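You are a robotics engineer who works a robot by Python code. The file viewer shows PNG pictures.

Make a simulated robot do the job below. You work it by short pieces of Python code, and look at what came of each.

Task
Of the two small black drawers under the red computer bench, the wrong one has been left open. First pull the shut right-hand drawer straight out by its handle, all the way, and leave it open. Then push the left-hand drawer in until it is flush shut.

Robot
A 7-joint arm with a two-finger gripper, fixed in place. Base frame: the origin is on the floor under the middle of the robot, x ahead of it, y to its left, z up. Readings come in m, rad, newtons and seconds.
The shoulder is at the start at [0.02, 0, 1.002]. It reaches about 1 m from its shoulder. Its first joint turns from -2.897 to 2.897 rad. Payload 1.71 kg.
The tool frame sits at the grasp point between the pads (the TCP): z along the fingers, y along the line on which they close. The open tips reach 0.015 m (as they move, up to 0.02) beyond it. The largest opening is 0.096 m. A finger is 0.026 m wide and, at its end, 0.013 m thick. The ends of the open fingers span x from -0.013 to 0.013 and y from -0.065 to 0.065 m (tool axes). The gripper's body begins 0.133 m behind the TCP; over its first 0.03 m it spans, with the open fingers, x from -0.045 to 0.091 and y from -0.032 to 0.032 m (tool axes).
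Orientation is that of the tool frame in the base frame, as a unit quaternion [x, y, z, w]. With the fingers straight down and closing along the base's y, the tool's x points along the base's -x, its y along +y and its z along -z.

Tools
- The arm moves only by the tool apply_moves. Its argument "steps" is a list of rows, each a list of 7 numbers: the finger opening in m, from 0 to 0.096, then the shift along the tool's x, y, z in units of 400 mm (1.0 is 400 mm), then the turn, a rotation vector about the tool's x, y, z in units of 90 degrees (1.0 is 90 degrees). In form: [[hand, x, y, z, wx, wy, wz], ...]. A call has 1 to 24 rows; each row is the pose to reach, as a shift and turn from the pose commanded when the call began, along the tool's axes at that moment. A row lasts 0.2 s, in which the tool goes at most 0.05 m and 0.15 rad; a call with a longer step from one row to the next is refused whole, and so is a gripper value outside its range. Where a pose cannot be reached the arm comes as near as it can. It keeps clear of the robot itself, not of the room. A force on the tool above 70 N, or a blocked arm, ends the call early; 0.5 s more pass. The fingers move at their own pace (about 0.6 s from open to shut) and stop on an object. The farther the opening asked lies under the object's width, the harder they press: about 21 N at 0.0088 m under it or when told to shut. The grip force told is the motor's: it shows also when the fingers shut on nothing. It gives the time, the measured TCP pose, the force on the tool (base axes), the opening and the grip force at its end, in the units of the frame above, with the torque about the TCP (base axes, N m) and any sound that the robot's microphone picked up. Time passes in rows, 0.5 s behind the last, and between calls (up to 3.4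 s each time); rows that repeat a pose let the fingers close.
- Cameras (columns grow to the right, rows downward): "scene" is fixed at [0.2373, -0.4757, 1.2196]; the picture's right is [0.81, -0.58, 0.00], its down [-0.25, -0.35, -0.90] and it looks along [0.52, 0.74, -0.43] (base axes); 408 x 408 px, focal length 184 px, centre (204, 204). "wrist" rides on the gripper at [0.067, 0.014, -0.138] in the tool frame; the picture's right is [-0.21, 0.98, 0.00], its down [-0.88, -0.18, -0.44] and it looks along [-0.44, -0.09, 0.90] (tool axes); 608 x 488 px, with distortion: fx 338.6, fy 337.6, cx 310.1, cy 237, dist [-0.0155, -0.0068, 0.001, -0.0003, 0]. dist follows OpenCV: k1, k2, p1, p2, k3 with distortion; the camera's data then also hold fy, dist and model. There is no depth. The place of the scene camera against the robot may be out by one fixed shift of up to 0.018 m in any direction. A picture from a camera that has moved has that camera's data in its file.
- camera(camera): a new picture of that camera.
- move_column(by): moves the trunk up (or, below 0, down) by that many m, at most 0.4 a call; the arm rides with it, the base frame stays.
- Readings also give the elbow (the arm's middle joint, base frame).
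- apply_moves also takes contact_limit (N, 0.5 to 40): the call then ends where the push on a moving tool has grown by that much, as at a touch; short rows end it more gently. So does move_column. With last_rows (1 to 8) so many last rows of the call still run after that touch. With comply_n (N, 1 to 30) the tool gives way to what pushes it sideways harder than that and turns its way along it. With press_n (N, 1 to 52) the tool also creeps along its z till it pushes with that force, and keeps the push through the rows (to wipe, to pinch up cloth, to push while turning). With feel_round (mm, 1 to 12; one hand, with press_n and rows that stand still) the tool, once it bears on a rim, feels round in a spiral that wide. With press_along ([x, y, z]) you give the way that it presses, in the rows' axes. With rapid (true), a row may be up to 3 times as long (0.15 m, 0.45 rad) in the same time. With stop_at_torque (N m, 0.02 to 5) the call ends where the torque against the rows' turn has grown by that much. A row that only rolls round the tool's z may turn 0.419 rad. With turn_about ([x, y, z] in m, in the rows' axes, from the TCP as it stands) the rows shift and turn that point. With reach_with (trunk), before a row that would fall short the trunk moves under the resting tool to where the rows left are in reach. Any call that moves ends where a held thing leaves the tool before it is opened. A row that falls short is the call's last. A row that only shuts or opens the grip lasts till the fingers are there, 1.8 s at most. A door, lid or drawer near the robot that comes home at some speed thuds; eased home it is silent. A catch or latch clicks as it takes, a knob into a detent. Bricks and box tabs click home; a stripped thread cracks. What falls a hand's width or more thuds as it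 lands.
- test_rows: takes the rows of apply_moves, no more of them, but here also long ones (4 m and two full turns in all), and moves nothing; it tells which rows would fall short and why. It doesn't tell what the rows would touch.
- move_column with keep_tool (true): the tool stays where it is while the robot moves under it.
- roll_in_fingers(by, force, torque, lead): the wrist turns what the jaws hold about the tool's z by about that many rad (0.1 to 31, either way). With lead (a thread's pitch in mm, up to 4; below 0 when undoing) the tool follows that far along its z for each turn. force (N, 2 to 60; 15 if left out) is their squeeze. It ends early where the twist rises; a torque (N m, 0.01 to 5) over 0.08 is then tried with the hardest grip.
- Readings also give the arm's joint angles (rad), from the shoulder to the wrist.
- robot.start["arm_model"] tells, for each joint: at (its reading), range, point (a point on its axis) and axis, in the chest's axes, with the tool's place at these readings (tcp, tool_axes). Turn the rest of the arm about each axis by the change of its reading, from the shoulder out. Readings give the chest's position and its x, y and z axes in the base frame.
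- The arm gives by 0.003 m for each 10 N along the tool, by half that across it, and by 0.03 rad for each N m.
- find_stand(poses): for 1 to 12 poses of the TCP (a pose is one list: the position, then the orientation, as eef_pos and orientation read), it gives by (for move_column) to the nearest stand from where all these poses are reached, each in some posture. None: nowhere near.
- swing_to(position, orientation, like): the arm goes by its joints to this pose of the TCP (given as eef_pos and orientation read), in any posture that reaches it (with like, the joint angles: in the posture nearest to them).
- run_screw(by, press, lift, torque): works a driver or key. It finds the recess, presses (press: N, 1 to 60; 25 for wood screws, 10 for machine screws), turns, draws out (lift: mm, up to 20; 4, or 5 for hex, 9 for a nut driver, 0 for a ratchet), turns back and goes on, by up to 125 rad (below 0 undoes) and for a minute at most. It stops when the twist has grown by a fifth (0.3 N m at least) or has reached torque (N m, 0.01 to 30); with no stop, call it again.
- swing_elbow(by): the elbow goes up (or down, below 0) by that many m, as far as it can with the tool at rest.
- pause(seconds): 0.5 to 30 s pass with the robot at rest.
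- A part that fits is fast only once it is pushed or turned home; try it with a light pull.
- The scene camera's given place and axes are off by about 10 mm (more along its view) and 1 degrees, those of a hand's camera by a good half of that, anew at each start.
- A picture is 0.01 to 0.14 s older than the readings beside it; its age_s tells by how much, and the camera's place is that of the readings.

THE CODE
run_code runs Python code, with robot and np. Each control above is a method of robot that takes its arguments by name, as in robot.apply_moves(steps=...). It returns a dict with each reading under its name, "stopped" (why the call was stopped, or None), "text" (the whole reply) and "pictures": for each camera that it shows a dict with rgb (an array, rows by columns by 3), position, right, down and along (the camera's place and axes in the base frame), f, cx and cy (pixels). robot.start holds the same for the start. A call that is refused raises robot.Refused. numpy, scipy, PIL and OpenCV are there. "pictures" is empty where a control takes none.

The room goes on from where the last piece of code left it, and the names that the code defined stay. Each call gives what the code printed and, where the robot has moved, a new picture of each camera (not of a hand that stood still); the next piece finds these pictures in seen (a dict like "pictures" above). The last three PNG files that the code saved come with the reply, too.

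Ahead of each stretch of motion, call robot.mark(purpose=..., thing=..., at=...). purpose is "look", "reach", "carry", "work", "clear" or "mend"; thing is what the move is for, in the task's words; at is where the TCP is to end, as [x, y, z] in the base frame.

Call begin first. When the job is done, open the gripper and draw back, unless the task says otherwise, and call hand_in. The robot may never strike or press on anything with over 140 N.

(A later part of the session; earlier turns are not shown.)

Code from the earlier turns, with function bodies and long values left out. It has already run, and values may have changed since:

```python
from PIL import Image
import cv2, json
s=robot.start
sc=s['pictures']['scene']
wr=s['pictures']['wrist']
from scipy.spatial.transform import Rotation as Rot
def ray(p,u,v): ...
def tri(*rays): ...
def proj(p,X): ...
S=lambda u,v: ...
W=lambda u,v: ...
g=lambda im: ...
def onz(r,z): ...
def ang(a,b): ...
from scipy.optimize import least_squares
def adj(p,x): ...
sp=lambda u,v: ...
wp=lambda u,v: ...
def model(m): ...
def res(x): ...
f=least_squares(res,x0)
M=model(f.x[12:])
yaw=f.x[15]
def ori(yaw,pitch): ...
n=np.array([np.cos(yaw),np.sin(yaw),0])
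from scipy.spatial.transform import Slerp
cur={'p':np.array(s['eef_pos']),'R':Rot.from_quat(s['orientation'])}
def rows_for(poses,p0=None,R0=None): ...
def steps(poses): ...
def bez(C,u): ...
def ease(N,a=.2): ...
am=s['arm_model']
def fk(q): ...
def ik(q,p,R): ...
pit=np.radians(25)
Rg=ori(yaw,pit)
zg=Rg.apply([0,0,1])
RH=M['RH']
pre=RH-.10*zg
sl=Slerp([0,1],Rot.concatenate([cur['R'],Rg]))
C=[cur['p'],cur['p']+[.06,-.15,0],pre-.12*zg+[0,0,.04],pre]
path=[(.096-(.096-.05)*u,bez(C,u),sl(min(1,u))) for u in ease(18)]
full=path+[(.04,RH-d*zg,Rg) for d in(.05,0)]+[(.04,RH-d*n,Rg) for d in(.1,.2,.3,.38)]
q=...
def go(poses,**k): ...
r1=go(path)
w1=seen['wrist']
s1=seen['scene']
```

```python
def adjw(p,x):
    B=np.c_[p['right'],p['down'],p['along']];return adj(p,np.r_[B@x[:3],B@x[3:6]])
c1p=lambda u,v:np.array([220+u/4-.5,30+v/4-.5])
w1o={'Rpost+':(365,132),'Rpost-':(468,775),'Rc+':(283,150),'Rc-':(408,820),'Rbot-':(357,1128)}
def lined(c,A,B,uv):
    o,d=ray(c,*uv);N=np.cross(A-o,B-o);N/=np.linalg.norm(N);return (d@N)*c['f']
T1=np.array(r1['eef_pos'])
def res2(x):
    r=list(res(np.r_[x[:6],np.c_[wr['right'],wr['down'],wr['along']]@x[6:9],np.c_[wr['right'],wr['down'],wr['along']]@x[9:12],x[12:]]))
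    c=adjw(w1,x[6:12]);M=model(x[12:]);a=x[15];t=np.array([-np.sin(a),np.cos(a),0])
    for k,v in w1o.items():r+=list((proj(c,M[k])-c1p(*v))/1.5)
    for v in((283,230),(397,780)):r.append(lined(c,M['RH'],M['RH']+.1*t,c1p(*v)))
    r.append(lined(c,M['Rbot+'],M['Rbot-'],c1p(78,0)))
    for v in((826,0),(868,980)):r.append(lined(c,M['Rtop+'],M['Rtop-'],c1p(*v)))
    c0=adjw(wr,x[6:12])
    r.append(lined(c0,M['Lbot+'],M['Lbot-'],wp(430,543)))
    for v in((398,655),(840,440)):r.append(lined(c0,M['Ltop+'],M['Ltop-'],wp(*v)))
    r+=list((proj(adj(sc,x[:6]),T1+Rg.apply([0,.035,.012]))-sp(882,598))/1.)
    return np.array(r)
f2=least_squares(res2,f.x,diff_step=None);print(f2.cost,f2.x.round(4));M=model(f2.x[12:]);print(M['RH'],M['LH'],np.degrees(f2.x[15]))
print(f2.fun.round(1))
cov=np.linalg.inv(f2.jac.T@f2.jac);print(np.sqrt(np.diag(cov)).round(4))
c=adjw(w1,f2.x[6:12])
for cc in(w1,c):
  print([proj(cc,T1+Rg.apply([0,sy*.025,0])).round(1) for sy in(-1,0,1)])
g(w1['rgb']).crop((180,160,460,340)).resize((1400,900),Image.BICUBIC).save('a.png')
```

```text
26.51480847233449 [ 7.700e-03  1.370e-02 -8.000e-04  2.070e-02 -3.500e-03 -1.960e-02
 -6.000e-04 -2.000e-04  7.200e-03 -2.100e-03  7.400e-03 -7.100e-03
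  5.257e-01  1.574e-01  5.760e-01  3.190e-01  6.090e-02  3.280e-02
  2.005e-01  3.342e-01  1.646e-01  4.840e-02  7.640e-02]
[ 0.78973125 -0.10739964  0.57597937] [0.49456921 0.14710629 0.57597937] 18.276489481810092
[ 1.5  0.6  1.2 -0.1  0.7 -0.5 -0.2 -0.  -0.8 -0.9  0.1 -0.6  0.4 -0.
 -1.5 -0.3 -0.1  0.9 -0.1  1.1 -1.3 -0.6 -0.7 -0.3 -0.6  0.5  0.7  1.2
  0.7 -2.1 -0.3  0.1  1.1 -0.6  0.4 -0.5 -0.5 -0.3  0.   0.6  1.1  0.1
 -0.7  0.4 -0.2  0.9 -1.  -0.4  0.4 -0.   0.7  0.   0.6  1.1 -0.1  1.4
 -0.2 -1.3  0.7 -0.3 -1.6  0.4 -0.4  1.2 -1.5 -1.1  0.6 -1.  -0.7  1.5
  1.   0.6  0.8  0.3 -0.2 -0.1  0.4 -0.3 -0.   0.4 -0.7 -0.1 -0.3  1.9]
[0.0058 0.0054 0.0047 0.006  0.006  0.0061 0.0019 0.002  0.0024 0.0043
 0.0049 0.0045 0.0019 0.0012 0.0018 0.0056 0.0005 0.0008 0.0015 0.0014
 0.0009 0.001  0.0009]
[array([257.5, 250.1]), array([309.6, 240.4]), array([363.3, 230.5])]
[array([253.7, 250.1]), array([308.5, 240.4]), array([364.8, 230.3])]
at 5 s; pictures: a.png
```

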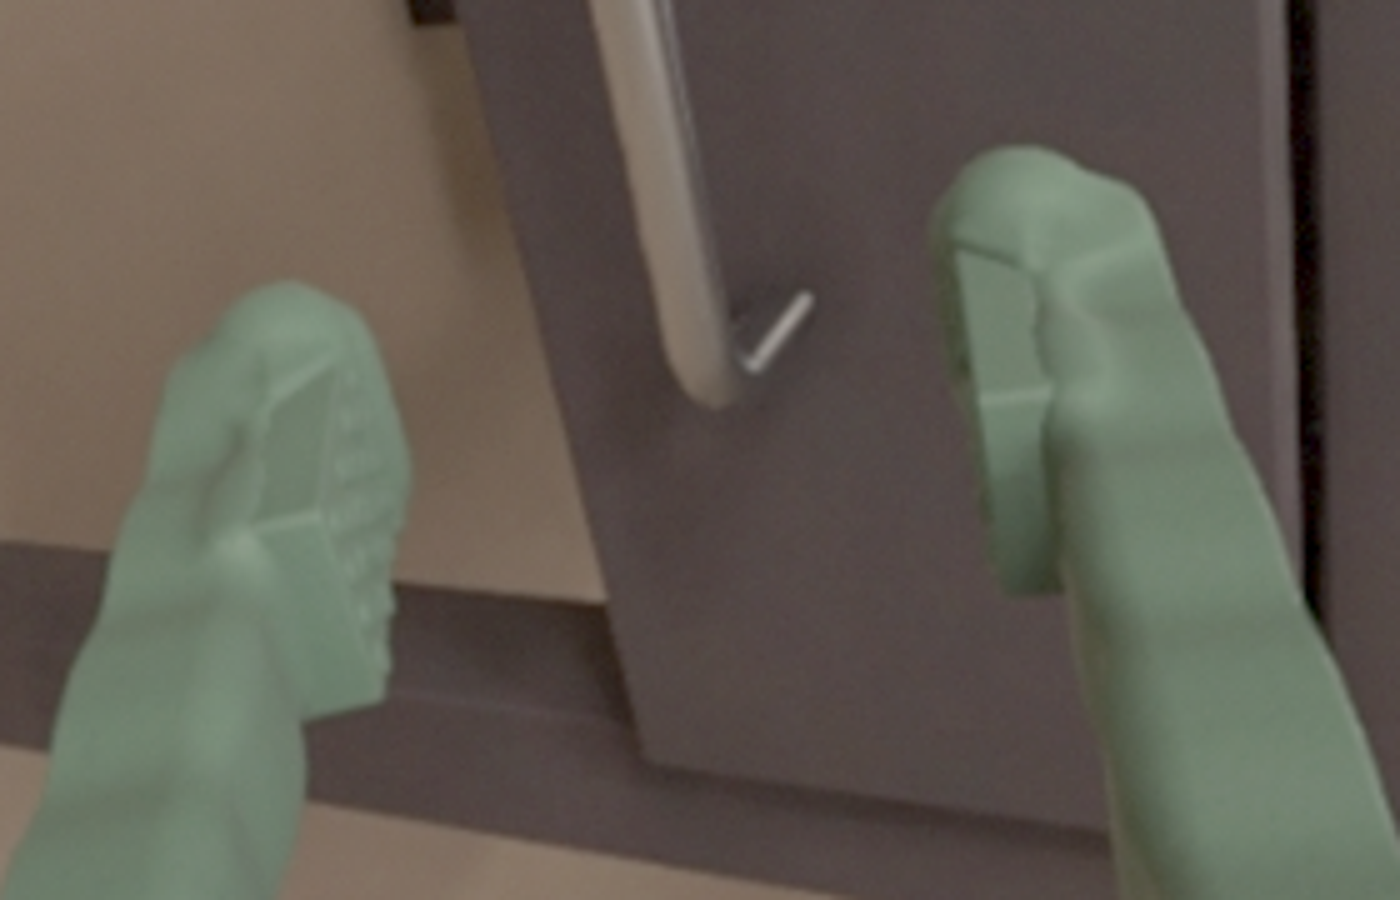

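```python
yaw=f2.x[15];n=np.array([np.cos(yaw),np.sin(yaw),0]);t=np.array([-n[1],n[0],0])
Rg=ori(yaw,pit);zg=Rg.apply([0,0,1]);yg=Rg.apply([0,1,0]);RH=M['RH'];LH=M['LH']
tg=RH-.001*zg-.001*yg
C=[cur['p'],tg-.04*zg,tg]
path=[(.05-.018*min(1,u*1.5),bez(C,u),Rg) for u in ease(8,.35)]
robot.mark(purpose='reach',thing='handle of the right-hand drawer',at=list(map(float,tg)))
r2=go(path)
```

```text
t: 6.8
eef_pos: [0.7867, -0.1081, 0.5761]
orientation: [0.492, 0.684, 0.435, 0.316]
wrist_force: [-0.3, -0.2, 0.3]
moment: [0.01, 0.01, 0.02]
finger_gap: 0.0317
grasp_force: 0.1
joint angles: [0.953, 1.958, 1.243, 1.272, -0.176, -0.119, -0.084]
elbow: [0.262, -0.2797, 0.8384]
joints allow a turn about the tool's z of: [4.189, -5.934]
trunk travel left (down, up): [-0.081, 0.304]
chest position: [0.017, 0.0002, 1.0011]
chest axes: [[0.9999, -0.0001, -0.0167], [0.0001, 1.0, 0.0], [0.0167, 0.0, 0.9999]]
at 7 s; pictures: scene, wrist
```

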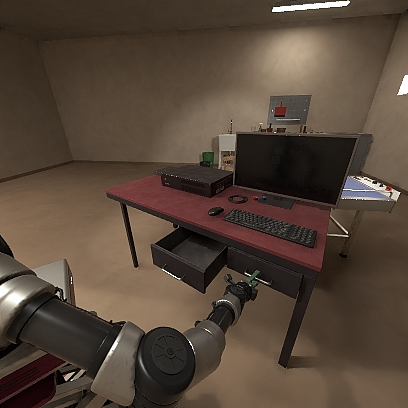

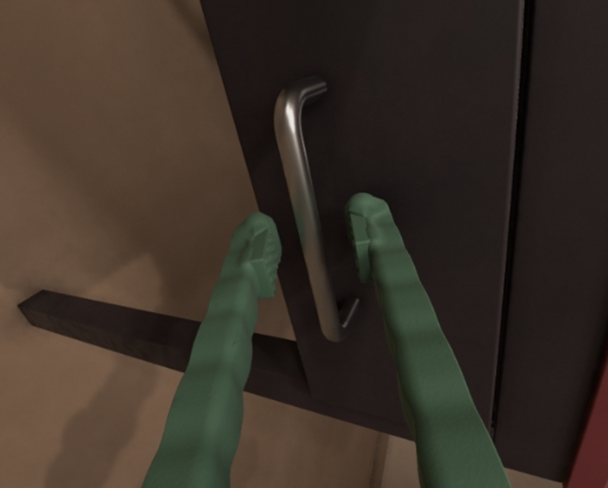

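```python
w2=seen['wrist'];c2=adjw(w2,f2.x[6:12])
im=np.array(g(w2['rgb']).crop((220,50,440,420)).resize((880,1480),Image.BICUBIC))
for k in M:
    if k[0]=='R':
        u=proj(c2,M[k]);print(k,u.round(1));cv2.circle(im,tuple(int(v) for v in (u+.5-[220,50])*4),4,(255,255,0),-1)
Image.fromarray(im).save('a.png')
```

```text
Rpost+ [314.5  79.4]
Rpost- [352.8 300.3]
Rc+ [284.   96.8]
Rc- [334.  331.1]
Rbot+ [ 153.  -176.6]
Rbot- [312.7 396.8]
Rtop+ [ 474.1 -279.3]
Rtop- [489.  443.8]
RH [310.4 236.5]
at 7 s; pictures: a.png
```

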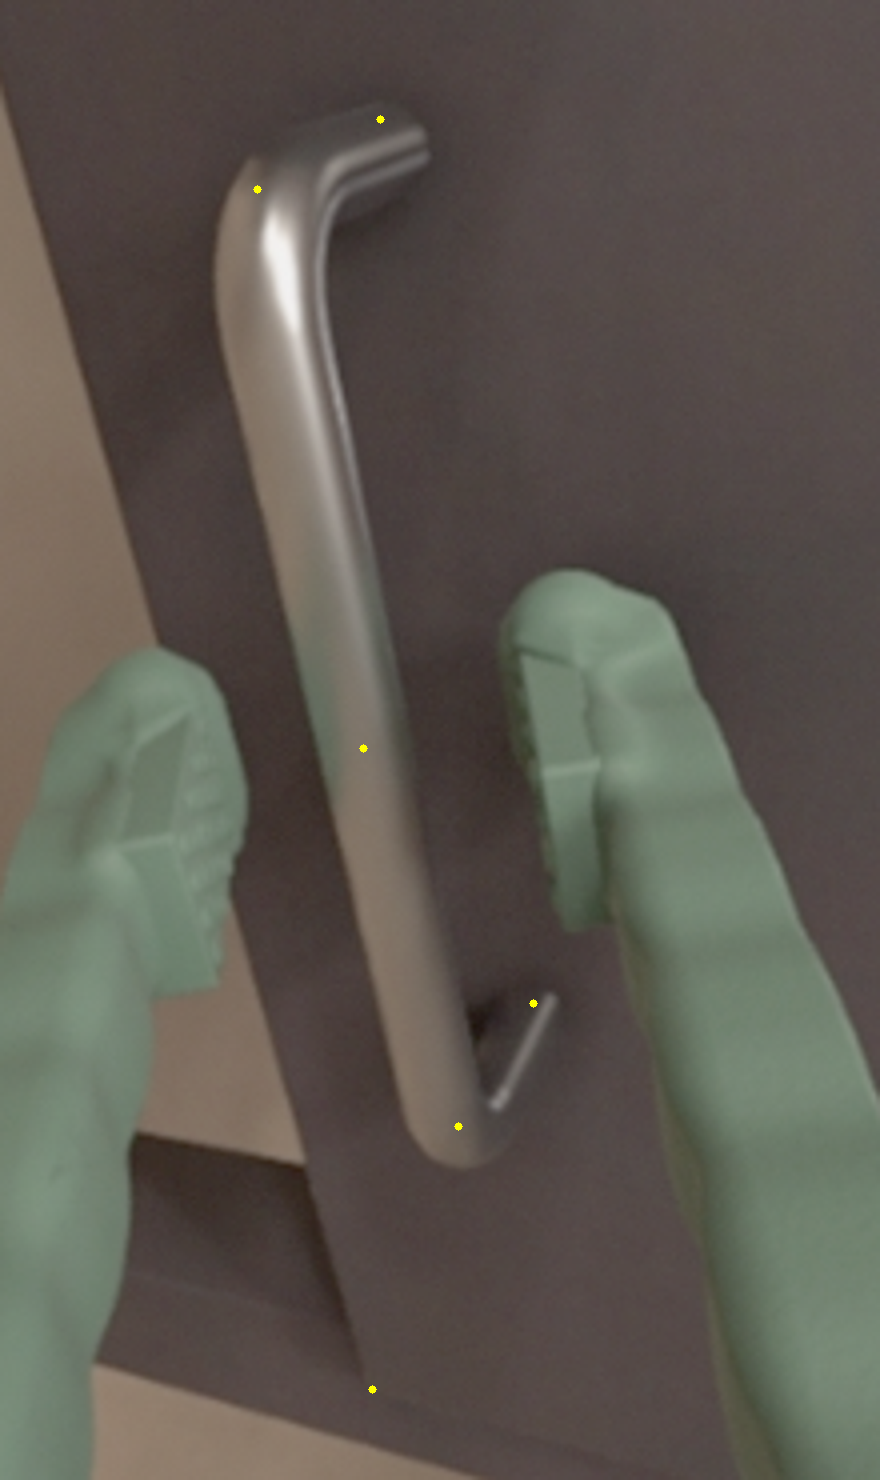

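```python
tg=cur['p']+.004*zg-.0007*yg
robot.mark(purpose='reach',thing='handle of the right-hand drawer',at=list(map(float,tg)))
r3=go([(.024,tg,Rg),(0,tg,Rg)])
```

```text
t: 7.9
eef_pos: [0.7895, -0.1058, 0.5759]
orientation: [0.492, 0.685, 0.436, 0.315]
wrist_force: [1.3, -0.6, 0.0]
moment: [0.05, -0.01, 0.05]
finger_gap: 0.0061
grasp_force: 20.4
joint angles: [0.944, 1.962, 1.248, 1.257, -0.176, -0.112, -0.084]
elbow: [0.2649, -0.2742, 0.8361]
joints allow a turn about the tool's z of: [4.189, -5.934]
trunk travel left (down, up): [-0.081, 0.304]
chest position: [0.017, 0.0002, 1.0011]
chest axes: [[0.9999, -0.0001, -0.0166], [0.0001, 1.0, 0.0], [0.0166, 0.0, 0.9999]]
at 8 s; pictures: scene, wrist
```

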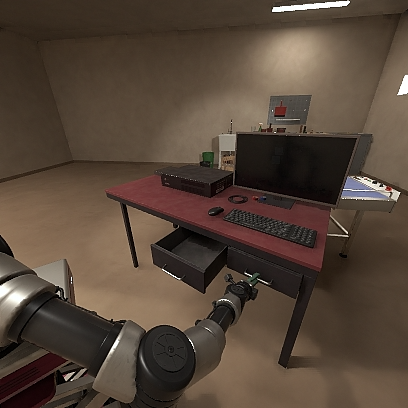

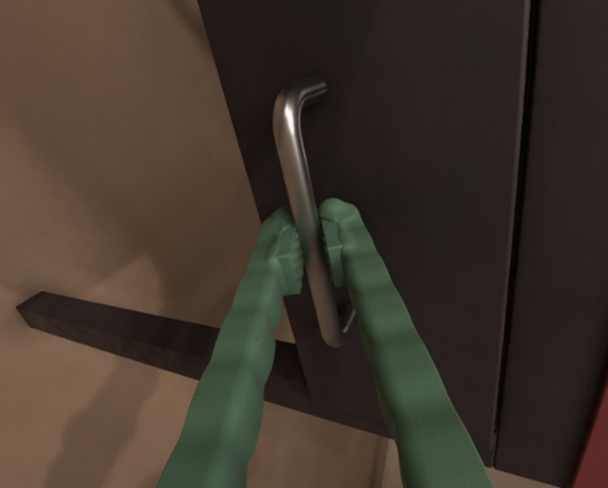

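```python
p_grip=np.array(r3['eef_pos'])
p0=cur['p'].copy()
path=[(0,p0-.17*u*n,Rg) for u in ease(14,.3)]
robot.mark(purpose='work',thing='right-hand drawer',at=list(map(float,path[-1][1])))
r4=go(path,comply_n=6)
d=np.array(r4['eef_pos'])-p_grip;print(d@n,d@t,d[2],np.array(r4['wrist_force'])@n,np.array(r4['wrist_force'])@t)
```

```text
t: 11.2
eef_pos: [0.6285, -0.1602, 0.5759]
orientation: [0.494, 0.683, 0.434, 0.318]
wrist_force: [3.4, -2.6, 3.9]
moment: [0.05, -0.01, -0.07]
finger_gap: 0.0061
grasp_force: 20.4
joint angles: [1.405, 1.957, 1.077, 1.731, -0.274, -0.197, -0.152]
elbow: [0.1138, -0.3585, 0.833]
joints allow a turn about the tool's z of: [3.84, -5.76]
trunk travel left (down, up): [-0.081, 0.304]
chest position: [0.0169, 0.0001, 1.0011]
chest axes: [[0.9999, -0.0001, -0.0166], [0.0001, 1.0, 0.0001], [0.0166, -0.0001, 0.9999]]
-0.16993822748619797 -0.001165692433379255 0.0 2.413117016387168 -3.535090701130976
at 11 s; pictures: scene, wrist
```

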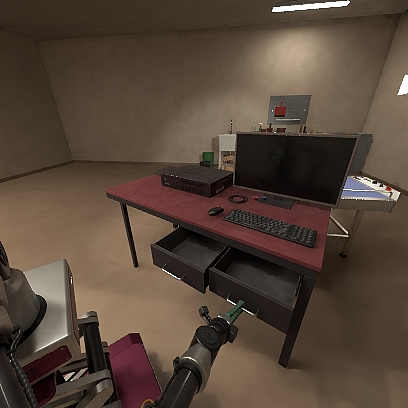

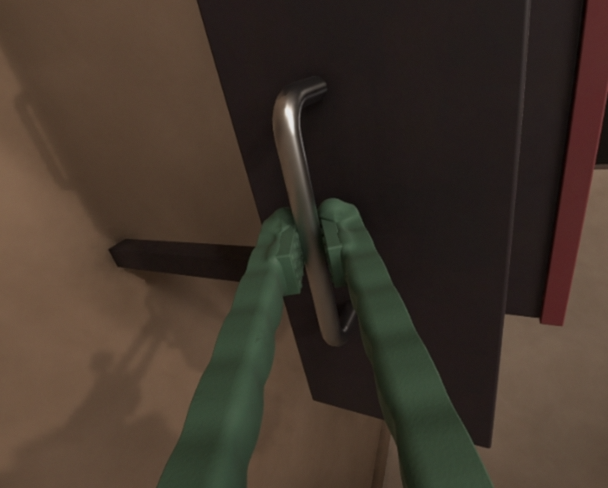

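```python
yaw=np.radians(18.75);n=np.array([np.cos(yaw),np.sin(yaw),0]);t=np.array([-n[1],n[0],0])
p0=cur['p'].copy();R0=cur['R']
path=[(0,p0-.01*i*n,R0) for i in range(1,23)]
print(robot.test_rows(steps=rows_for(path))['text'])
robot.mark(purpose='work',thing='right-hand drawer',at=list(map(float,p0-.12*n)))
r5=go(path,comply_n=6,contact_limit=9)
d=np.array(r5['eef_pos'])-p_grip;print(d@n,d@t,d[2],np.array(r5['wrist_force'])@n,np.array(r5['wrist_force'])@t)
```

```text
every row is in reach
t: 18.5
eef_pos: [0.4779, -0.2111, 0.5758]
orientation: [0.494, 0.683, 0.434, 0.317]
wrist_force: [0.9, -1.4, -0.6]
moment: [-0.12, -0.07, -0.16]
finger_gap: 0.0061
grasp_force: 20.1
joint angles: [1.834, 1.922, 0.922, 1.96, -0.382, -0.059, -0.222]
elbow: [-0.0443, -0.3664, 0.8415]
joints allow a turn about the tool's z of: [4.887, -5.061]
trunk travel left (down, up): [-0.081, 0.304]
chest position: [0.0168, 0.0001, 1.0011]
chest axes: [[0.9999, 0.0, -0.0165], [0.0, 1.0, 0.0001], [0.0165, -0.0001, 0.9999]]
stopped in row 17: the force on the tool changed by as much as was asked; the commanded pose now lies on the row's line, as far along as the tool got
-0.32891100404709783 0.0004487947526305095 -9.999999999998899e-05 0.4022218651211689 -1.6149977000659934
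at 18 s; pictures: scene, wrist
```

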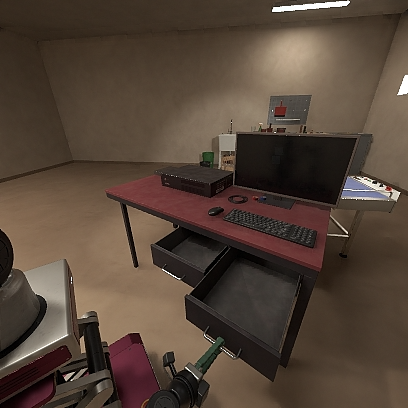

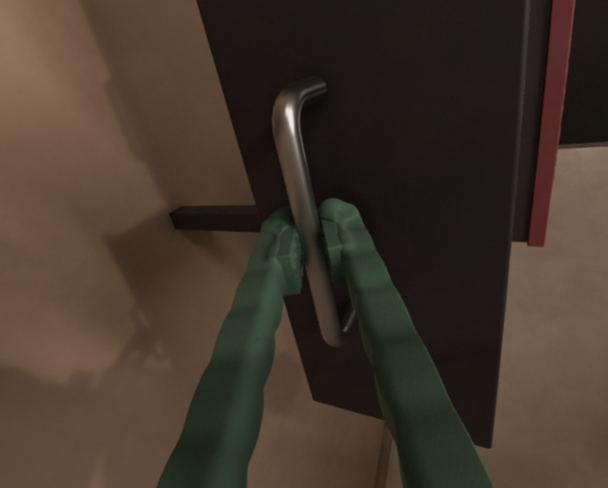

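```python
p0=cur['p'].copy();R0=cur['R']
robot.mark(purpose='work',thing='right-hand drawer',at=list(map(float,p0-.005*n)))
r6=go([(0,p0-d*n,R0) for d in(.002,.004,.005)])
d=np.array(r6['eef_pos'])-p_grip;print(d@n,d@t,d[2],np.array(r6['wrist_force'])@n,np.array(r6['wrist_force'])@t)
```

```text
t: 19.2
eef_pos: [0.4777, -0.2112, 0.5757]
orientation: [0.494, 0.683, 0.436, 0.316]
wrist_force: [16.5, 1.4, -0.2]
moment: [0.0, 0.02, -0.12]
finger_gap: 0.0061
grasp_force: 20.5
joint angles: [1.838, 1.923, 0.922, 1.96, -0.382, -0.058, -0.223]
elbow: [-0.0491, -0.3675, 0.8441]
joints allow a turn about the tool's z of: [4.887, -5.061]
trunk travel left (down, up): [-0.081, 0.304]
chest position: [0.0162, -0.0003, 1.0009]
chest axes: [[0.9998, 0.0, -0.0174], [0.0, 1.0, 0.0], [0.0174, 0.0, 0.9998]]
-0.32913253401952713 0.00041838963274164485 -0.00019999999999997797 16.074362388093668 -3.978048996209018
at 19 s; pictures: scene, wrist
```

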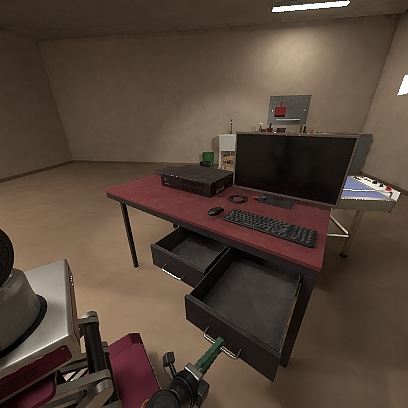

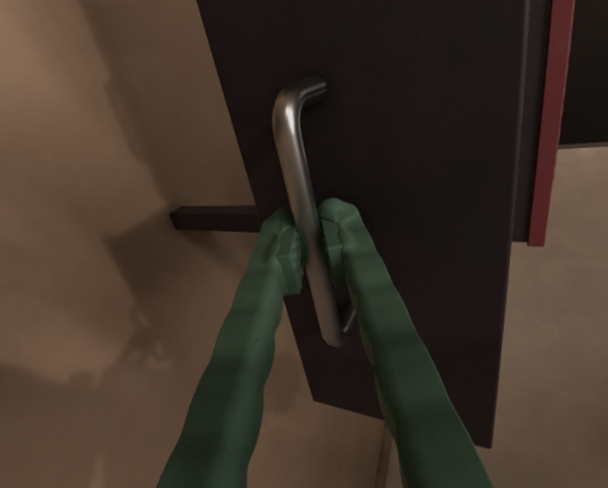

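```python
w6=seen['wrist'];cA=adjw(w1,f2.x[6:12]);cB=adjw(w6,f2.x[6:12])
Z=np.array([0,0,1.])
O=np.array([RH[0],RH[1],0])
loc=lambda X:np.array([(X-O)@n,(X-O)@t,X[2]]);glob=lambda a,b,c:O+a*n+b*t+c*Z
for a,b in(((500,372),(527,245)),((526,377),(544,247))):
    X,e=tri(ray(cA,*a),ray(cB,*b));print('desk corner',loc(X).round(3),e)
for k in('LH','Ltop-','Ltop+','Rtop+'):print(k,loc(M[k]).round(3))
print(loc(cur['p']))
Rp=ori(yaw,np.radians(42));zp=Rp.apply([0,0,1])
p0=cur['p'].copy();R0=cur['R']
pb=p0-.035*zg
rel=[(.03,p0,R0)]+[(.03,p0+(pb-p0)*u,R0) for u in(.25,.6,1)]
preL=glob(-.215,.334,.622)
C=[pb,pb-.035*zg+.04*Z+.03*t,glob(-.36,.17,.72),glob(-.31,.334,.635),preL]
sl=Slerp([0,1],Rot.concatenate([R0,Rp]))
us=np.cumsum([.7,.9]+[1]*10+[.8,.55,.3]);us/=us[-1]
trav=[(max(0,.03*(1-2*u)),bez(C,u),sl(min(1,u*1.9))) for u in us]
push=[(0,glob(a,.334,.622),Rp) for a in(-.15,-.08,-.02,.02)]
full=rel+trav+push
print(steps(rel+trav),robot.test_rows(steps=rows_for(full))['text'])
def dbox(X,lo,hi):
    x=loc(X);return np.linalg.norm(np.maximum(0,np.maximum(np.array(lo)-x,x-np.array(hi))))
q=r6['joint angles']
for g_,p,R in full:
    q,e=ik(q,p,R);F=fk(q);el,wri=F[2][3],F[2][5]
    B=([-.296,-.167,.527],[.05,.167,.653]);H=([-.335,-.066,.57],[-.29,.066,.582])
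    tips=[p+R.apply([sx*.013,sy*(g_/2+.015),.018]) for sx in(-1,1) for sy in(-1,1)]
    print(loc(p).round(3),q.round(2),el.round(2),wri.round(2),'tip',round(min(dbox(x,*B) for x in tips),3),round(min(dbox(x,*H) for x in tips),3),'arm',round(min(dbox(el+(wri-el)*u,*B) for u in np.linspace(0,1,11)),3))
```

```text
desk corner [ 0.045 -0.217  0.701] [np.float64(0.0009473747796277927), np.float64(0.0009473747796278714)]
desk corner [ 0.048 -0.221  0.722] [np.float64(0.0007350012348788639), np.float64(0.0007350012348786764)]
LH [-0.198  0.336  0.576]
Ltop- [-0.166  0.171  0.652]
Ltop+ [-0.164  0.5    0.652]
Rtop+ [0.034 0.164 0.652]
[-0.33361579  0.00203787  0.5758    ]
(np.float64(0.0375056316379984), 0.04268477766160844) would fall short: row 11, 12, 13, 14, 15, 16 (row 11: joint 4 at its end (1 is at the shoulder); short by 0.016 m and 0.017 rad; another posture of the arm reaches the last pose; with reach_with the robot looks for a place from which the rows are in reach)
[-0.334  0.002  0.576] [ 1.81  1.92  0.92  1.94 -0.37 -0.06 -0.21] [-0.04 -0.37  0.84] [ 0.25 -0.28  0.68] tip 0.008 0.013 arm 0.272
[-0.342  0.002  0.579] [ 1.83  1.91  0.91  1.96 -0.37 -0.06 -0.22] [-0.05 -0.37  0.85] [ 0.24 -0.29  0.69] tip 0.016 0.017 arm 0.281
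[-0.353  0.002  0.585] [ 1.86  1.89  0.91  1.98 -0.37 -0.05 -0.22] [-0.06 -0.37  0.85] [ 0.23 -0.29  0.69] tip 0.028 0.022 arm 0.292
[-0.365  0.002  0.591] [ 1.89  1.87  0.9   2.   -0.38 -0.04 -0.22] [-0.07 -0.37  0.86] [ 0.22 -0.29  0.7 ] tip 0.04 0.028 arm 0.306
[-0.371  0.01   0.602] [ 1.87  1.81  0.88  2.06 -0.35 -0.09 -0.2 ] [-0.07 -0.38  0.88] [ 0.22 -0.29  0.72] tip 0.046 0.032 arm 0.311
[-0.375  0.026  0.618] [ 1.85  1.73  0.86  2.15 -0.31 -0.17 -0.18] [-0.06 -0.39  0.91] [ 0.21 -0.27  0.74] tip 0.05 0.037 arm 0.317
[-0.376  0.048  0.633] [ 1.8   1.65  0.84  2.25 -0.27 -0.28 -0.16] [-0.04 -0.39  0.94] [ 0.21 -0.25  0.77] tip 0.052 0.044 arm 0.32
[-0.373  0.076  0.647] [ 1.74  1.59  0.82  2.35 -0.21 -0.4  -0.15] [-0.02 -0.4   0.97] [ 0.21 -0.22  0.79] tip 0.05 0.051 arm 0.322
[-0.368  0.107  0.657] [ 1.67  1.56  0.82  2.44 -0.15 -0.53 -0.14] [ 0.01 -0.4   0.98] [ 0.21 -0.19  0.81] tip 0.046 0.063 arm 0.32
[-0.359  0.14   0.663] [ 1.57  1.55  0.82  2.52 -0.09 -0.69 -0.14] [ 0.05 -0.4   0.98] [ 0.21 -0.15  0.82] tip 0.04 0.086 arm 0.315
[-0.348  0.176  0.666] [ 1.46  1.56  0.83  2.57 -0.01 -0.85 -0.13] [ 0.09 -0.4   0.98] [ 0.22 -0.12  0.83] tip 0.031 0.114 arm 0.302
[-0.335  0.211  0.664] [ 1.35  1.62  0.85  2.57  0.02 -1.01 -0.12] [ 0.14 -0.38  0.96] [ 0.24 -0.09  0.83] tip 0.036 0.144 arm 0.283
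[-0.319  0.244  0.66 ] [ 1.24  1.71  0.87  2.57  0.03 -1.15 -0.11] [ 0.18 -0.36  0.92] [ 0.24 -0.05  0.82] tip 0.064 0.174 arm 0.271
[-0.301  0.275  0.652] [ 1.13  1.78  0.9   2.57  0.04 -1.26 -0.11] [ 0.21 -0.34  0.89] [ 0.24 -0.01  0.82] tip 0.095 0.201 arm 0.27
[-0.281  0.301  0.643] [ 1.03  1.85  0.93  2.56  0.05 -1.33 -0.1 ] [ 0.24 -0.31  0.87] [0.25 0.03 0.81] tip 0.121 0.225 arm 0.271
[-0.258  0.32   0.633] [ 0.94  1.89  0.97  2.49  0.07 -1.36 -0.1 ] [ 0.27 -0.28  0.85] [0.26 0.05 0.81] tip 0.14 0.245 arm 0.254
[-0.238  0.33   0.627] [ 0.89  1.91  1.    2.44  0.09 -1.35 -0.1 ] [ 0.28 -0.27  0.85] [0.28 0.07 0.8 ] tip 0.15 0.258 arm 0.24
[-0.223  0.334  0.623] [ 0.86  1.92  1.03  2.39  0.1  -1.34 -0.1 ] [ 0.29 -0.26  0.85] [0.29 0.08 0.8 ] tip 0.154 0.265 arm 0.23
[-0.215  0.334  0.622] [ 0.85  1.92  1.04  2.37  0.12 -1.32 -0.1 ] [ 0.29 -0.26  0.85] [0.3  0.08 0.79] tip 0.154 0.267 arm 0.225
[-0.15   0.334  0.622] [ 0.75  1.89  1.14  2.2   0.22 -1.22 -0.13] [ 0.32 -0.23  0.86] [0.36 0.1  0.79] tip 0.154 0.293 arm 0.199
[-0.08   0.334  0.622] [ 0.64  1.87  1.22  1.99  0.31 -1.11 -0.18] [ 0.35 -0.2   0.87] [0.43 0.12 0.79] tip 0.154 0.333 arm 0.186
[-0.02   0.334  0.622] [ 0.54  1.85  1.27  1.79  0.39 -1.   -0.23] [ 0.37 -0.17  0.88] [0.48 0.14 0.79] tip 0.154 0.374 arm 0.187
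[0.02  0.334 0.622] [ 0.47  1.83  1.29  1.64  0.45 -0.92 -0.27] [ 0.38 -0.14  0.89] [0.52 0.15 0.79] tip 0.154 0.404 arm 0.193
at 19 s; pictures: scene, wrist
```

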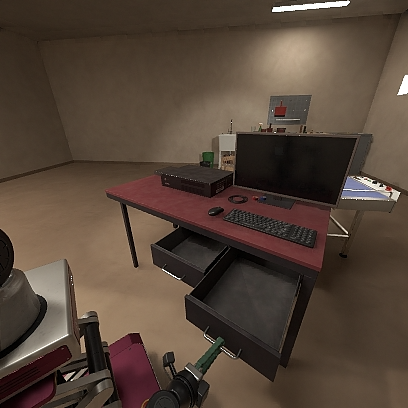

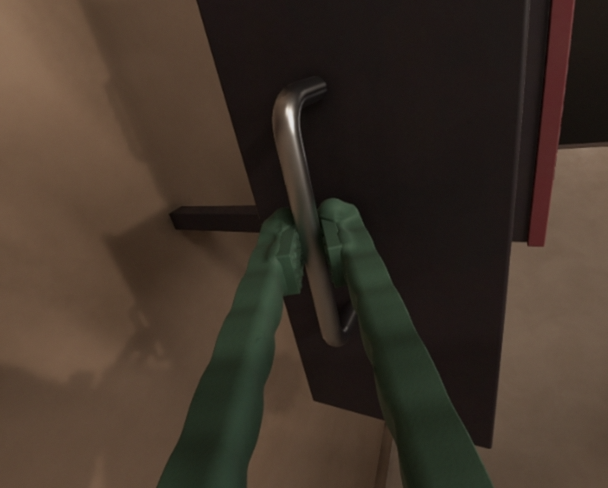

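```python
Rp=ori(yaw,np.radians(48));zp=Rp.apply([0,0,1])
preL=glob(-.205,.334,.628)
C=[pb,pb-.025*zg+.07*Z+.02*t,glob(-.29,.14,.79),glob(-.26,.334,.67),preL]
sl=Slerp([0,1],Rot.concatenate([R0,Rp]))
us=np.cumsum([.6,.85]+[1]*10+[.8,.55,.3]);us/=us[-1]
trav=[(max(0,.03*(1-2*u)),bez(C,u),sl(min(1,u*1.7))) for u in us]
push=[(0,glob(a,.334,.628),Rp) for a in(-.15,-.08,-.02,.025)]
full=rel+trav+push
print(steps(rel+trav),robot.test_rows(steps=rows_for(full))['text'])
q=r6['joint angles']
for g_,p,R in full:
    q,e=ik(q,p,R);F=fk(q);el,wri=F[2][3],F[2][5]
    tips=[p+R.apply([sx*.013,sy*(g_/2+.015),.018]) for sx in(-1,1) for sy in(-1,1)]
    BL=([-.166,.17,.527],[.05,.5,.653]);HL=([-.204,.27,.57],[-.16,.40,.582])
    print(loc(p).round(3),q.round(2),el.round(2),wri.round(2),'tip',[round(float(min(dbox(x,*b) for x in tips)),3) for b in(B,H,BL,HL)],'arm',round(min(dbox(el+(wri-el)*u,*B) for u in np.linspace(0,1,11)),3))
```

```text
(np.float64(0.04002162385595005), 0.0522099159376563) every row is in reach
[-0.334  0.002  0.576] [ 1.81  1.92  0.92  1.94 -0.37 -0.06 -0.21] [-0.04 -0.37  0.84] [ 0.25 -0.28  0.68] tip [0.008, 0.013, 0.208, 0.275] arm 0.272
[-0.342  0.002  0.579] [ 1.83  1.91  0.91  1.96 -0.37 -0.06 -0.22] [-0.05 -0.37  0.85] [ 0.24 -0.29  0.69] tip [0.016, 0.017, 0.213, 0.278] arm 0.281
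[-0.353  0.002  0.585] [ 1.86  1.89  0.91  1.98 -0.37 -0.05 -0.22] [-0.06 -0.37  0.85] [ 0.23 -0.29  0.69] tip [0.028, 0.022, 0.221, 0.283] arm 0.292
[-0.365  0.002  0.591] [ 1.89  1.87  0.9   2.   -0.38 -0.04 -0.22] [-0.07 -0.37  0.86] [ 0.22 -0.29  0.7 ] tip [0.04, 0.028, 0.23, 0.289] arm 0.306
[-0.368  0.007  0.606] [ 1.86  1.8   0.89  2.06 -0.34 -0.09 -0.19] [-0.06 -0.38  0.89] [ 0.22 -0.29  0.72] tip [0.043, 0.03, 0.229, 0.287] arm 0.309
[-0.367  0.018  0.628] [ 1.82  1.7   0.88  2.15 -0.29 -0.18 -0.16] [-0.05 -0.39  0.93] [ 0.22 -0.28  0.75] tip [0.043, 0.033, 0.222, 0.281] arm 0.312
[-0.362  0.037  0.652] [ 1.75  1.59  0.88  2.25 -0.21 -0.29 -0.12] [-0.02 -0.4   0.97] [ 0.23 -0.26  0.79] tip [0.039, 0.047, 0.206, 0.268] arm 0.314
[-0.351  0.061  0.674] [ 1.66  1.49  0.88  2.35 -0.13 -0.4  -0.09] [ 0.01 -0.4   1.01] [ 0.24 -0.23  0.82] tip [0.04, 0.065, 0.187, 0.25] arm 0.315
[-0.338  0.091  0.691] [ 1.56  1.42  0.9   2.43 -0.03 -0.52 -0.05] [ 0.06 -0.4   1.04] [ 0.25 -0.19  0.85] tip [0.042, 0.083, 0.166, 0.228] arm 0.314
[-0.324  0.123  0.702] [ 1.44  1.37  0.92  2.5   0.08 -0.65 -0.02] [ 0.1  -0.39  1.06] [ 0.26 -0.16  0.87] tip [0.035, 0.105, 0.146, 0.202] arm 0.311
[-0.308  0.159  0.708] [ 1.3   1.34  0.95  2.54  0.19 -0.77  0.02] [ 0.16 -0.37  1.07] [ 0.27 -0.11  0.89] tip [0.033, 0.13, 0.13, 0.174] arm 0.305
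[-0.292  0.196  0.706] [ 1.16  1.34  0.98  2.56  0.3  -0.89  0.06] [ 0.21 -0.35  1.07] [ 0.28 -0.07  0.9 ] tip [0.034, 0.154, 0.115, 0.147] arm 0.298
[-0.276  0.232  0.699] [ 1.03  1.39  1.    2.56  0.33 -1.01  0.1 ] [ 0.25 -0.33  1.06] [ 0.29 -0.03  0.89] tip [0.057, 0.18, 0.097, 0.121] arm 0.289
[-0.261  0.266  0.687] [ 0.92  1.45  1.    2.54  0.34 -1.12  0.13] [ 0.29 -0.3   1.03] [0.29 0.   0.88] tip [0.086, 0.206, 0.078, 0.099] arm 0.281
[-0.246  0.295  0.672] [ 0.82  1.52  1.    2.5   0.34 -1.2   0.15] [ 0.32 -0.27  1.  ] [0.3  0.04 0.86] tip [0.115, 0.23, 0.059, 0.078] arm 0.274
[-0.231  0.318  0.654] [ 0.74  1.58  0.99  2.44  0.33 -1.24  0.17] [ 0.34 -0.25  0.98] [0.31 0.06 0.85] tip [0.138, 0.251, 0.042, 0.055] arm 0.264
[-0.219  0.329  0.641] [ 0.69  1.61  0.99  2.39  0.32 -1.24  0.17] [ 0.35 -0.23  0.96] [0.31 0.08 0.83] tip [0.149, 0.263, 0.03, 0.038] arm 0.253
[-0.21   0.333  0.632] [ 0.67  1.63  0.99  2.35  0.31 -1.23  0.17] [ 0.35 -0.22  0.96] [0.32 0.09 0.82] tip [0.153, 0.268, 0.021, 0.027] arm 0.245
[-0.205  0.334  0.628] [ 0.67  1.63  0.99  2.34  0.31 -1.22  0.16] [ 0.35 -0.22  0.95] [0.33 0.09 0.82] tip [0.154, 0.27, 0.016, 0.023] arm 0.24
[-0.15   0.334  0.628] [ 0.61  1.61  1.03  2.18  0.4  -1.12  0.12] [ 0.37 -0.2   0.97] [0.38 0.11 0.82] tip [0.154, 0.292, 0.0, 0.025] arm 0.229
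[-0.08   0.334  0.628] [ 0.52  1.59  1.07  1.96  0.5  -0.98  0.04] [ 0.39 -0.17  0.97] [0.44 0.13 0.82] tip [0.154, 0.332, 0.0, 0.084] arm 0.228
[-0.02   0.334  0.628] [ 0.43  1.58  1.08  1.76  0.61 -0.87 -0.04] [ 0.4  -0.14  0.98] [0.5  0.15 0.82] tip [0.154, 0.373, 0.0, 0.143] arm 0.231
[0.025 0.334 0.628] [ 0.35  1.58  1.08  1.58  0.7  -0.78 -0.12] [ 0.41 -0.11  0.98] [0.54 0.16 0.82] tip [0.154, 0.407, 0.0, 0.187] arm 0.233
at 19 s; pictures: scene, wrist
```

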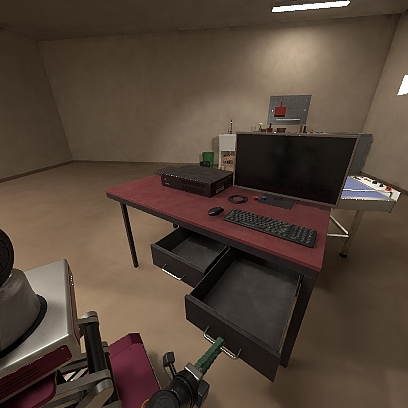

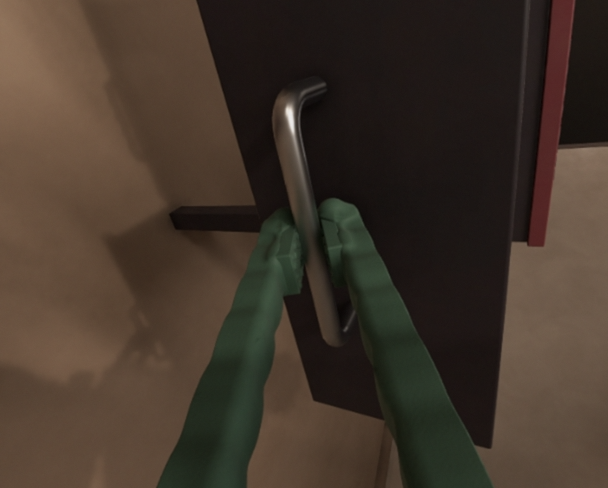

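```python
robot.mark(purpose='clear',thing='handle of the right-hand drawer',at=list(map(float,pb)))
r7=go(rel)
if not r7['stopped'] and np.linalg.norm(r7['wrist_force'])<4 and r7['finger_gap']>.025:
    cur['p']=np.array(r7['eef_pos']);cur['R']=Rot.from_quat(r7['orientation'])
    robot.mark(purpose='reach',thing='left-hand drawer',at=list(map(float,preL)))
    r8=go(trav);print(loc(np.array(r8['eef_pos'])))
```

```text
t: 22.1
eef_pos: [0.4455, -0.224, 0.5889]
orientation: [0.494, 0.683, 0.435, 0.316]
wrist_force: [0.0, -0.5, 0.2]
moment: [0.01, 0.0, 0.01]
finger_gap: 0.0299
grasp_force: 0.1
joint angles: [1.922, 1.876, 0.902, 2.014, -0.386, -0.017, -0.227]
elbow: [-0.0823, -0.3655, 0.8575]
joints allow a turn about the tool's z of: [5.061, -4.189]
trunk travel left (down, up): [-0.081, 0.304]
chest position: [0.0165, -0.0002, 1.0024]
chest axes: [[0.9999, 0.0, -0.0165], [0.0, 1.0, 0.0001], [0.0165, -0.0001, 0.9999]]
t: 24.2
eef_pos: [0.4481, -0.0242, 0.7062]
orientation: [0.542, 0.754, 0.301, 0.214]
wrist_force: [0.0, 0.1, 0.1]
moment: [0.01, -0.01, 0.0]
finger_gap: 0.0
grasp_force: 19.1
joint angles: [1.225, 1.346, 0.977, 2.599, 0.244, -0.894, 0.044]
elbow: [0.1856, -0.3643, 1.0729]
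out of reach, approached as far as the arm can: row 8 (row 8: joint 4 at its end (1 is at the shoulder); short by 0.011 m and 0.017 rad)
joints allow a turn about the tool's z of: [3.84, -5.76]
trunk travel left (down, up): [-0.081, 0.304]
chest position: [0.0162, -0.0003, 1.0024]
chest axes: [[0.9999, 0.0, -0.0163], [0.0, 1.0, 0.0002], [0.0163, -0.0002, 0.9999]]
[-0.29675727  0.18859801  0.7062    ]
at 24 s; pictures: scene, wrist
```

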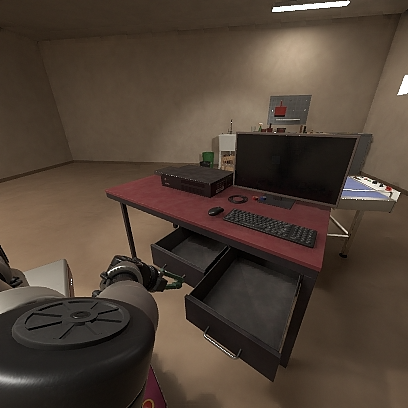

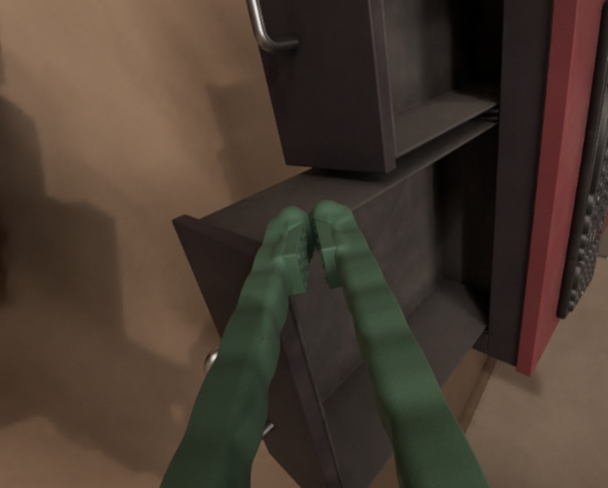

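```python
cur['p']=np.array(r8['eef_pos']);cur['R']=Rot.from_quat(r8['orientation'])
w8=seen['wrist'];c8=adjw(w8,f2.x[6:12])
for k in('Lpost-','Lbot-','Ltop-'):print(k,proj(c8,M[k]).round(1))
print('Rbot+ open',proj(c8,M['Rbot+']-.329*n))
p0=cur['p'].copy();sl=Slerp([0,1],Rot.concatenate([cur['R'],Rp]))
C=[p0,glob(-.245,.24,.70),glob(-.235,.334,.65),preL]
trav2=[(0,bez(C,u),sl(min(1,u))) for u in ease(8,.3)]
print(steps(trav2),robot.test_rows(steps=rows_for(trav2+push))['text'])
q=r8['joint angles']
for g_,p,R in [(0,p0,cur['R'])]+trav2:
    q,e=ik(q,p,R);print(loc(p).round(3),q.round(2))
```

```text
Lpost- [294.3  44. ]
Lbot- [285.4 164. ]
Ltop- [384.7 171.2]
Rbot+ open [173.32579657 219.47313576]
(np.float64(0.04039775995135076), 0.004297217734585292) every row is in reach
[-0.297  0.189  0.706] [ 1.2   1.34  0.97  2.56  0.27 -0.87  0.04]
[-0.291  0.194  0.705] [ 1.17  1.35  0.98  2.55  0.28 -0.89  0.05]
[-0.276  0.214  0.701] [ 1.09  1.38  0.99  2.54  0.31 -0.95  0.07]
[-0.258  0.247  0.689] [ 0.97  1.45  1.    2.52  0.32 -1.06  0.1 ]
[-0.243  0.281  0.673] [ 0.86  1.52  1.    2.48  0.32 -1.16  0.13]
[-0.23   0.309  0.656] [ 0.77  1.58  1.    2.44  0.32 -1.22  0.14]
[-0.217  0.328  0.639] [ 0.7   1.62  1.    2.39  0.31 -1.24  0.15]
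[-0.208  0.334  0.631] [ 0.68  1.64  0.99  2.35  0.31 -1.24  0.15]
[-0.205  0.334  0.628] [ 0.67  1.64  0.99  2.34  0.31 -1.23  0.15]
at 24 s; pictures: scene, wrist
```

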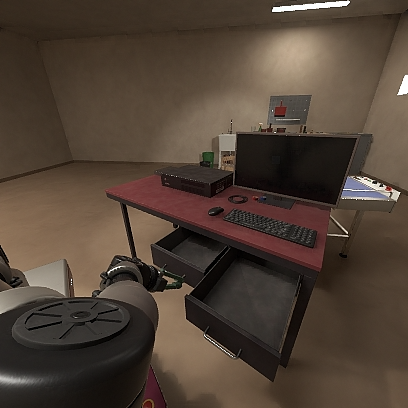

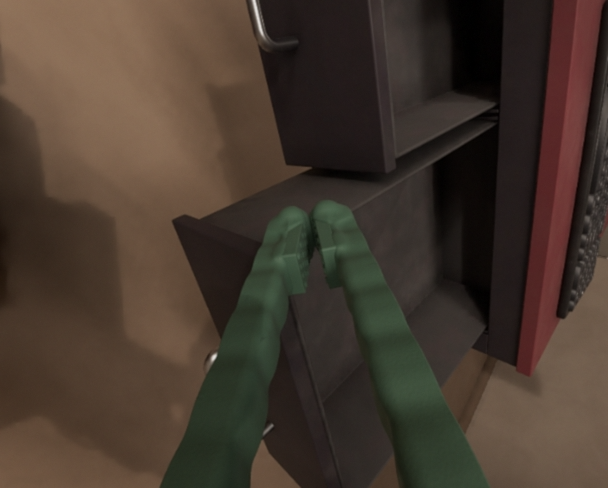

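```python
robot.mark(purpose='reach',thing='left-hand drawer',at=list(map(float,preL)))
r9=go(trav2);print(loc(np.array(r9['eef_pos'])))
```

```text
t: 26.2
eef_pos: [0.4869, 0.1415, 0.6291]
orientation: [0.542, 0.76, 0.292, 0.21]
wrist_force: [0.0, 0.4, 0.5]
moment: [0.0, 0.01, 0.03]
finger_gap: 0.0
grasp_force: 19.6
joint angles: [0.677, 1.641, 0.986, 2.382, 0.288, -1.274, 0.166]
elbow: [0.3533, -0.2247, 0.9552]
joints allow a turn about the tool's z of: [3.316, -6.283]
trunk travel left (down, up): [-0.081, 0.304]
chest position: [0.0167, -0.0001, 1.0028]
chest axes: [[0.9999, 0.0, -0.0167], [0.0, 1.0, 0.0], [0.0167, 0.0, 0.9999]]
[-0.20675386  0.33303248  0.6291    ]
at 26 s; pictures: scene, wrist
```

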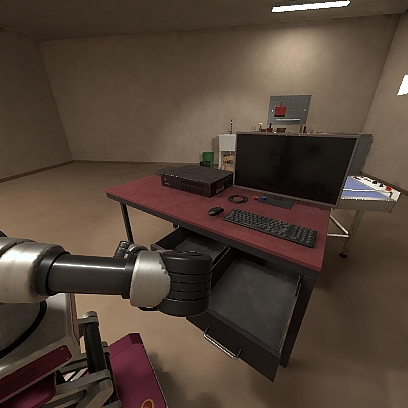

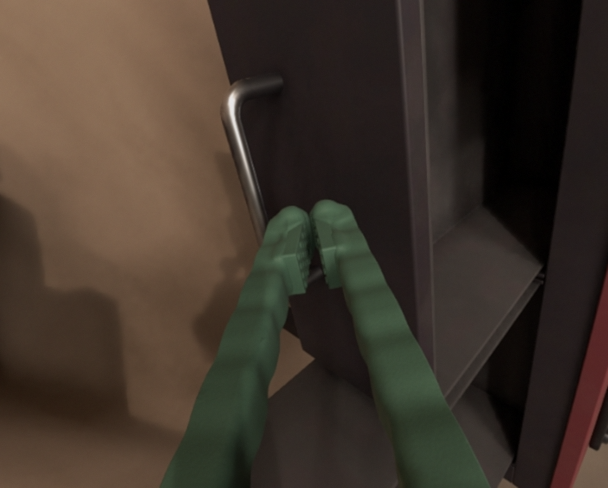

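```python
p0=cur['p'].copy();p1=glob(-.012,.334,.628)
path=[(0,p0+(p1-p0)*u,Rp) for u in ease(18,.3)]
robot.mark(purpose='work',thing='left-hand drawer',at=list(map(float,p1)))
r10=go(path);print(loc(np.array(r10['eef_pos'])),np.array(r10['wrist_force'])@n)
```

```text
t: 30.0
eef_pos: [0.671, 0.2031, 0.6286]
orientation: [0.543, 0.76, 0.29, 0.209]
wrist_force: [-3.0, -0.9, -1.0]
moment: [0.0, -0.01, -0.04]
finger_gap: 0.0
grasp_force: 19.1
joint angles: [0.438, 1.581, 1.101, 1.785, 0.592, -0.897, -0.044]
elbow: [0.4006, -0.1417, 0.9787]
joints allow a turn about the tool's z of: [3.491, -6.283]
trunk travel left (down, up): [-0.081, 0.304]
chest position: [0.0167, -0.0001, 1.0026]
chest axes: [[0.9999, 0.0, -0.0166], [0.0, 1.0, 0.0], [0.0166, 0.0, 0.9999]]
[-0.01262336  0.33218637  0.6286    ] -3.1300859072581626
at 30 s; pictures: scene, wrist
```

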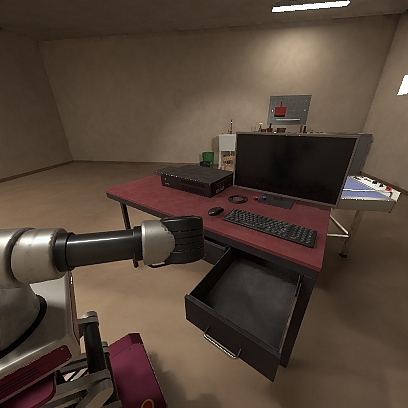

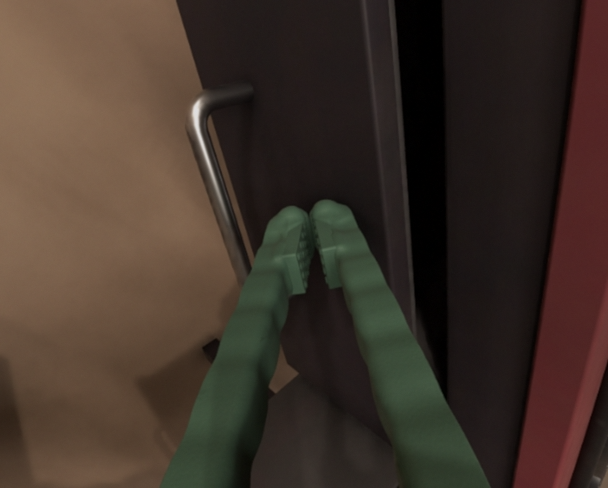

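```python
p0=cur['p'].copy()
path=[(0,p0+.004*i*n,Rp) for i in range(1,12)]
robot.mark(purpose='work',thing='left-hand drawer',at=list(map(float,p0+.03*n)))
r11=go(path,contact_limit=10);print(loc(np.array(r11['eef_pos'])),np.array(r11['wrist_force'])@n)
```

```text
t: 32.3
eef_pos: [0.6943, 0.211, 0.6285]
orientation: [0.543, 0.759, 0.291, 0.209]
wrist_force: [-4.4, -3.1, 0.7]
moment: [0.01, -0.03, -0.04]
finger_gap: 0.0
grasp_force: 19.0
joint angles: [0.394, 1.571, 1.093, 1.693, 0.635, -0.843, -0.07]
elbow: [0.4038, -0.1252, 0.9817]
joints allow a turn about the tool's z of: [3.665, -6.283]
trunk travel left (down, up): [-0.082, 0.304]
chest position: [0.0165, -0.0003, 1.0026]
chest axes: [[0.9999, 0.0, -0.0164], [0.0, 1.0, 0.0002], [0.0164, -0.0002, 0.9999]]
heard: thud
stopped in row 9: the force on the tool changed by as much as was asked; the commanded pose now lies on the row's line, as far along as the tool got
[0.01197949 0.33217758 0.6285    ] -5.162954912218266
at 32 s; pictures: scene, wrist
```

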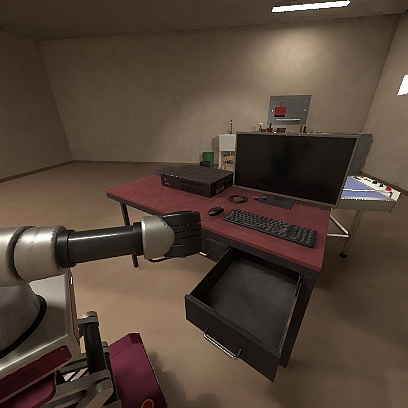

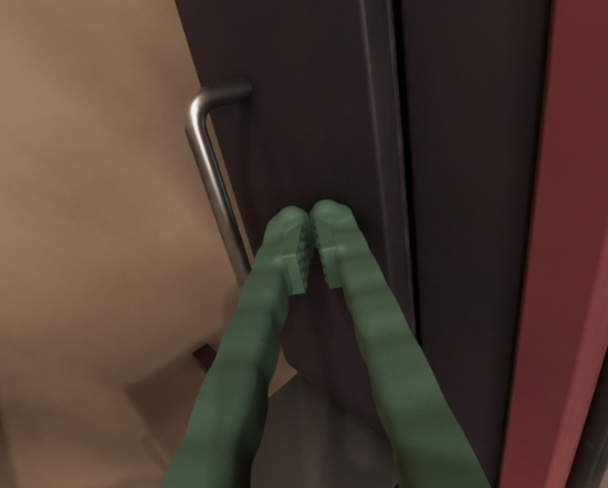

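```python
w=seen['wrist'];c=adjw(w,f2.x[6:12])
im=np.array(g(w['rgb']).resize((1216,976),Image.BICUBIC))
for k in('Rpost+','Rc+','RH','Rpost-','Rbot-','Rtop-'):
    for off,col in((0,(255,255,0)),(-.01,(255,0,0))):
        u=proj(c,M[k]+.3342*t+off*n);cv2.circle(im,tuple(int(v) for v in (u+.5)*2),3,col,-1)
for b in(-.05,0,.05):
    u=proj(c,(M['Rtop+']+M['Rtop-'])/2+(.3342+b)*t);cv2.circle(im,tuple(int(v) for v in (u+.5)*2),3,(255,255,0),-1)
Image.fromarray(im).save('a.png')
p0=cur['p'].copy();R0=cur['R'];pe=p0-.13*n+.07*Z
back=[(.08*max(0,(u-.2)/.8),bez([p0,p0-.06*n+.015*Z,pe],u),R0) for u in ease(8,.3)]
print(robot.test_rows(steps=rows_for(back))['text'])
```

```text
every row is in reach
at 32 s; pictures: scene, wrist, a.png
```

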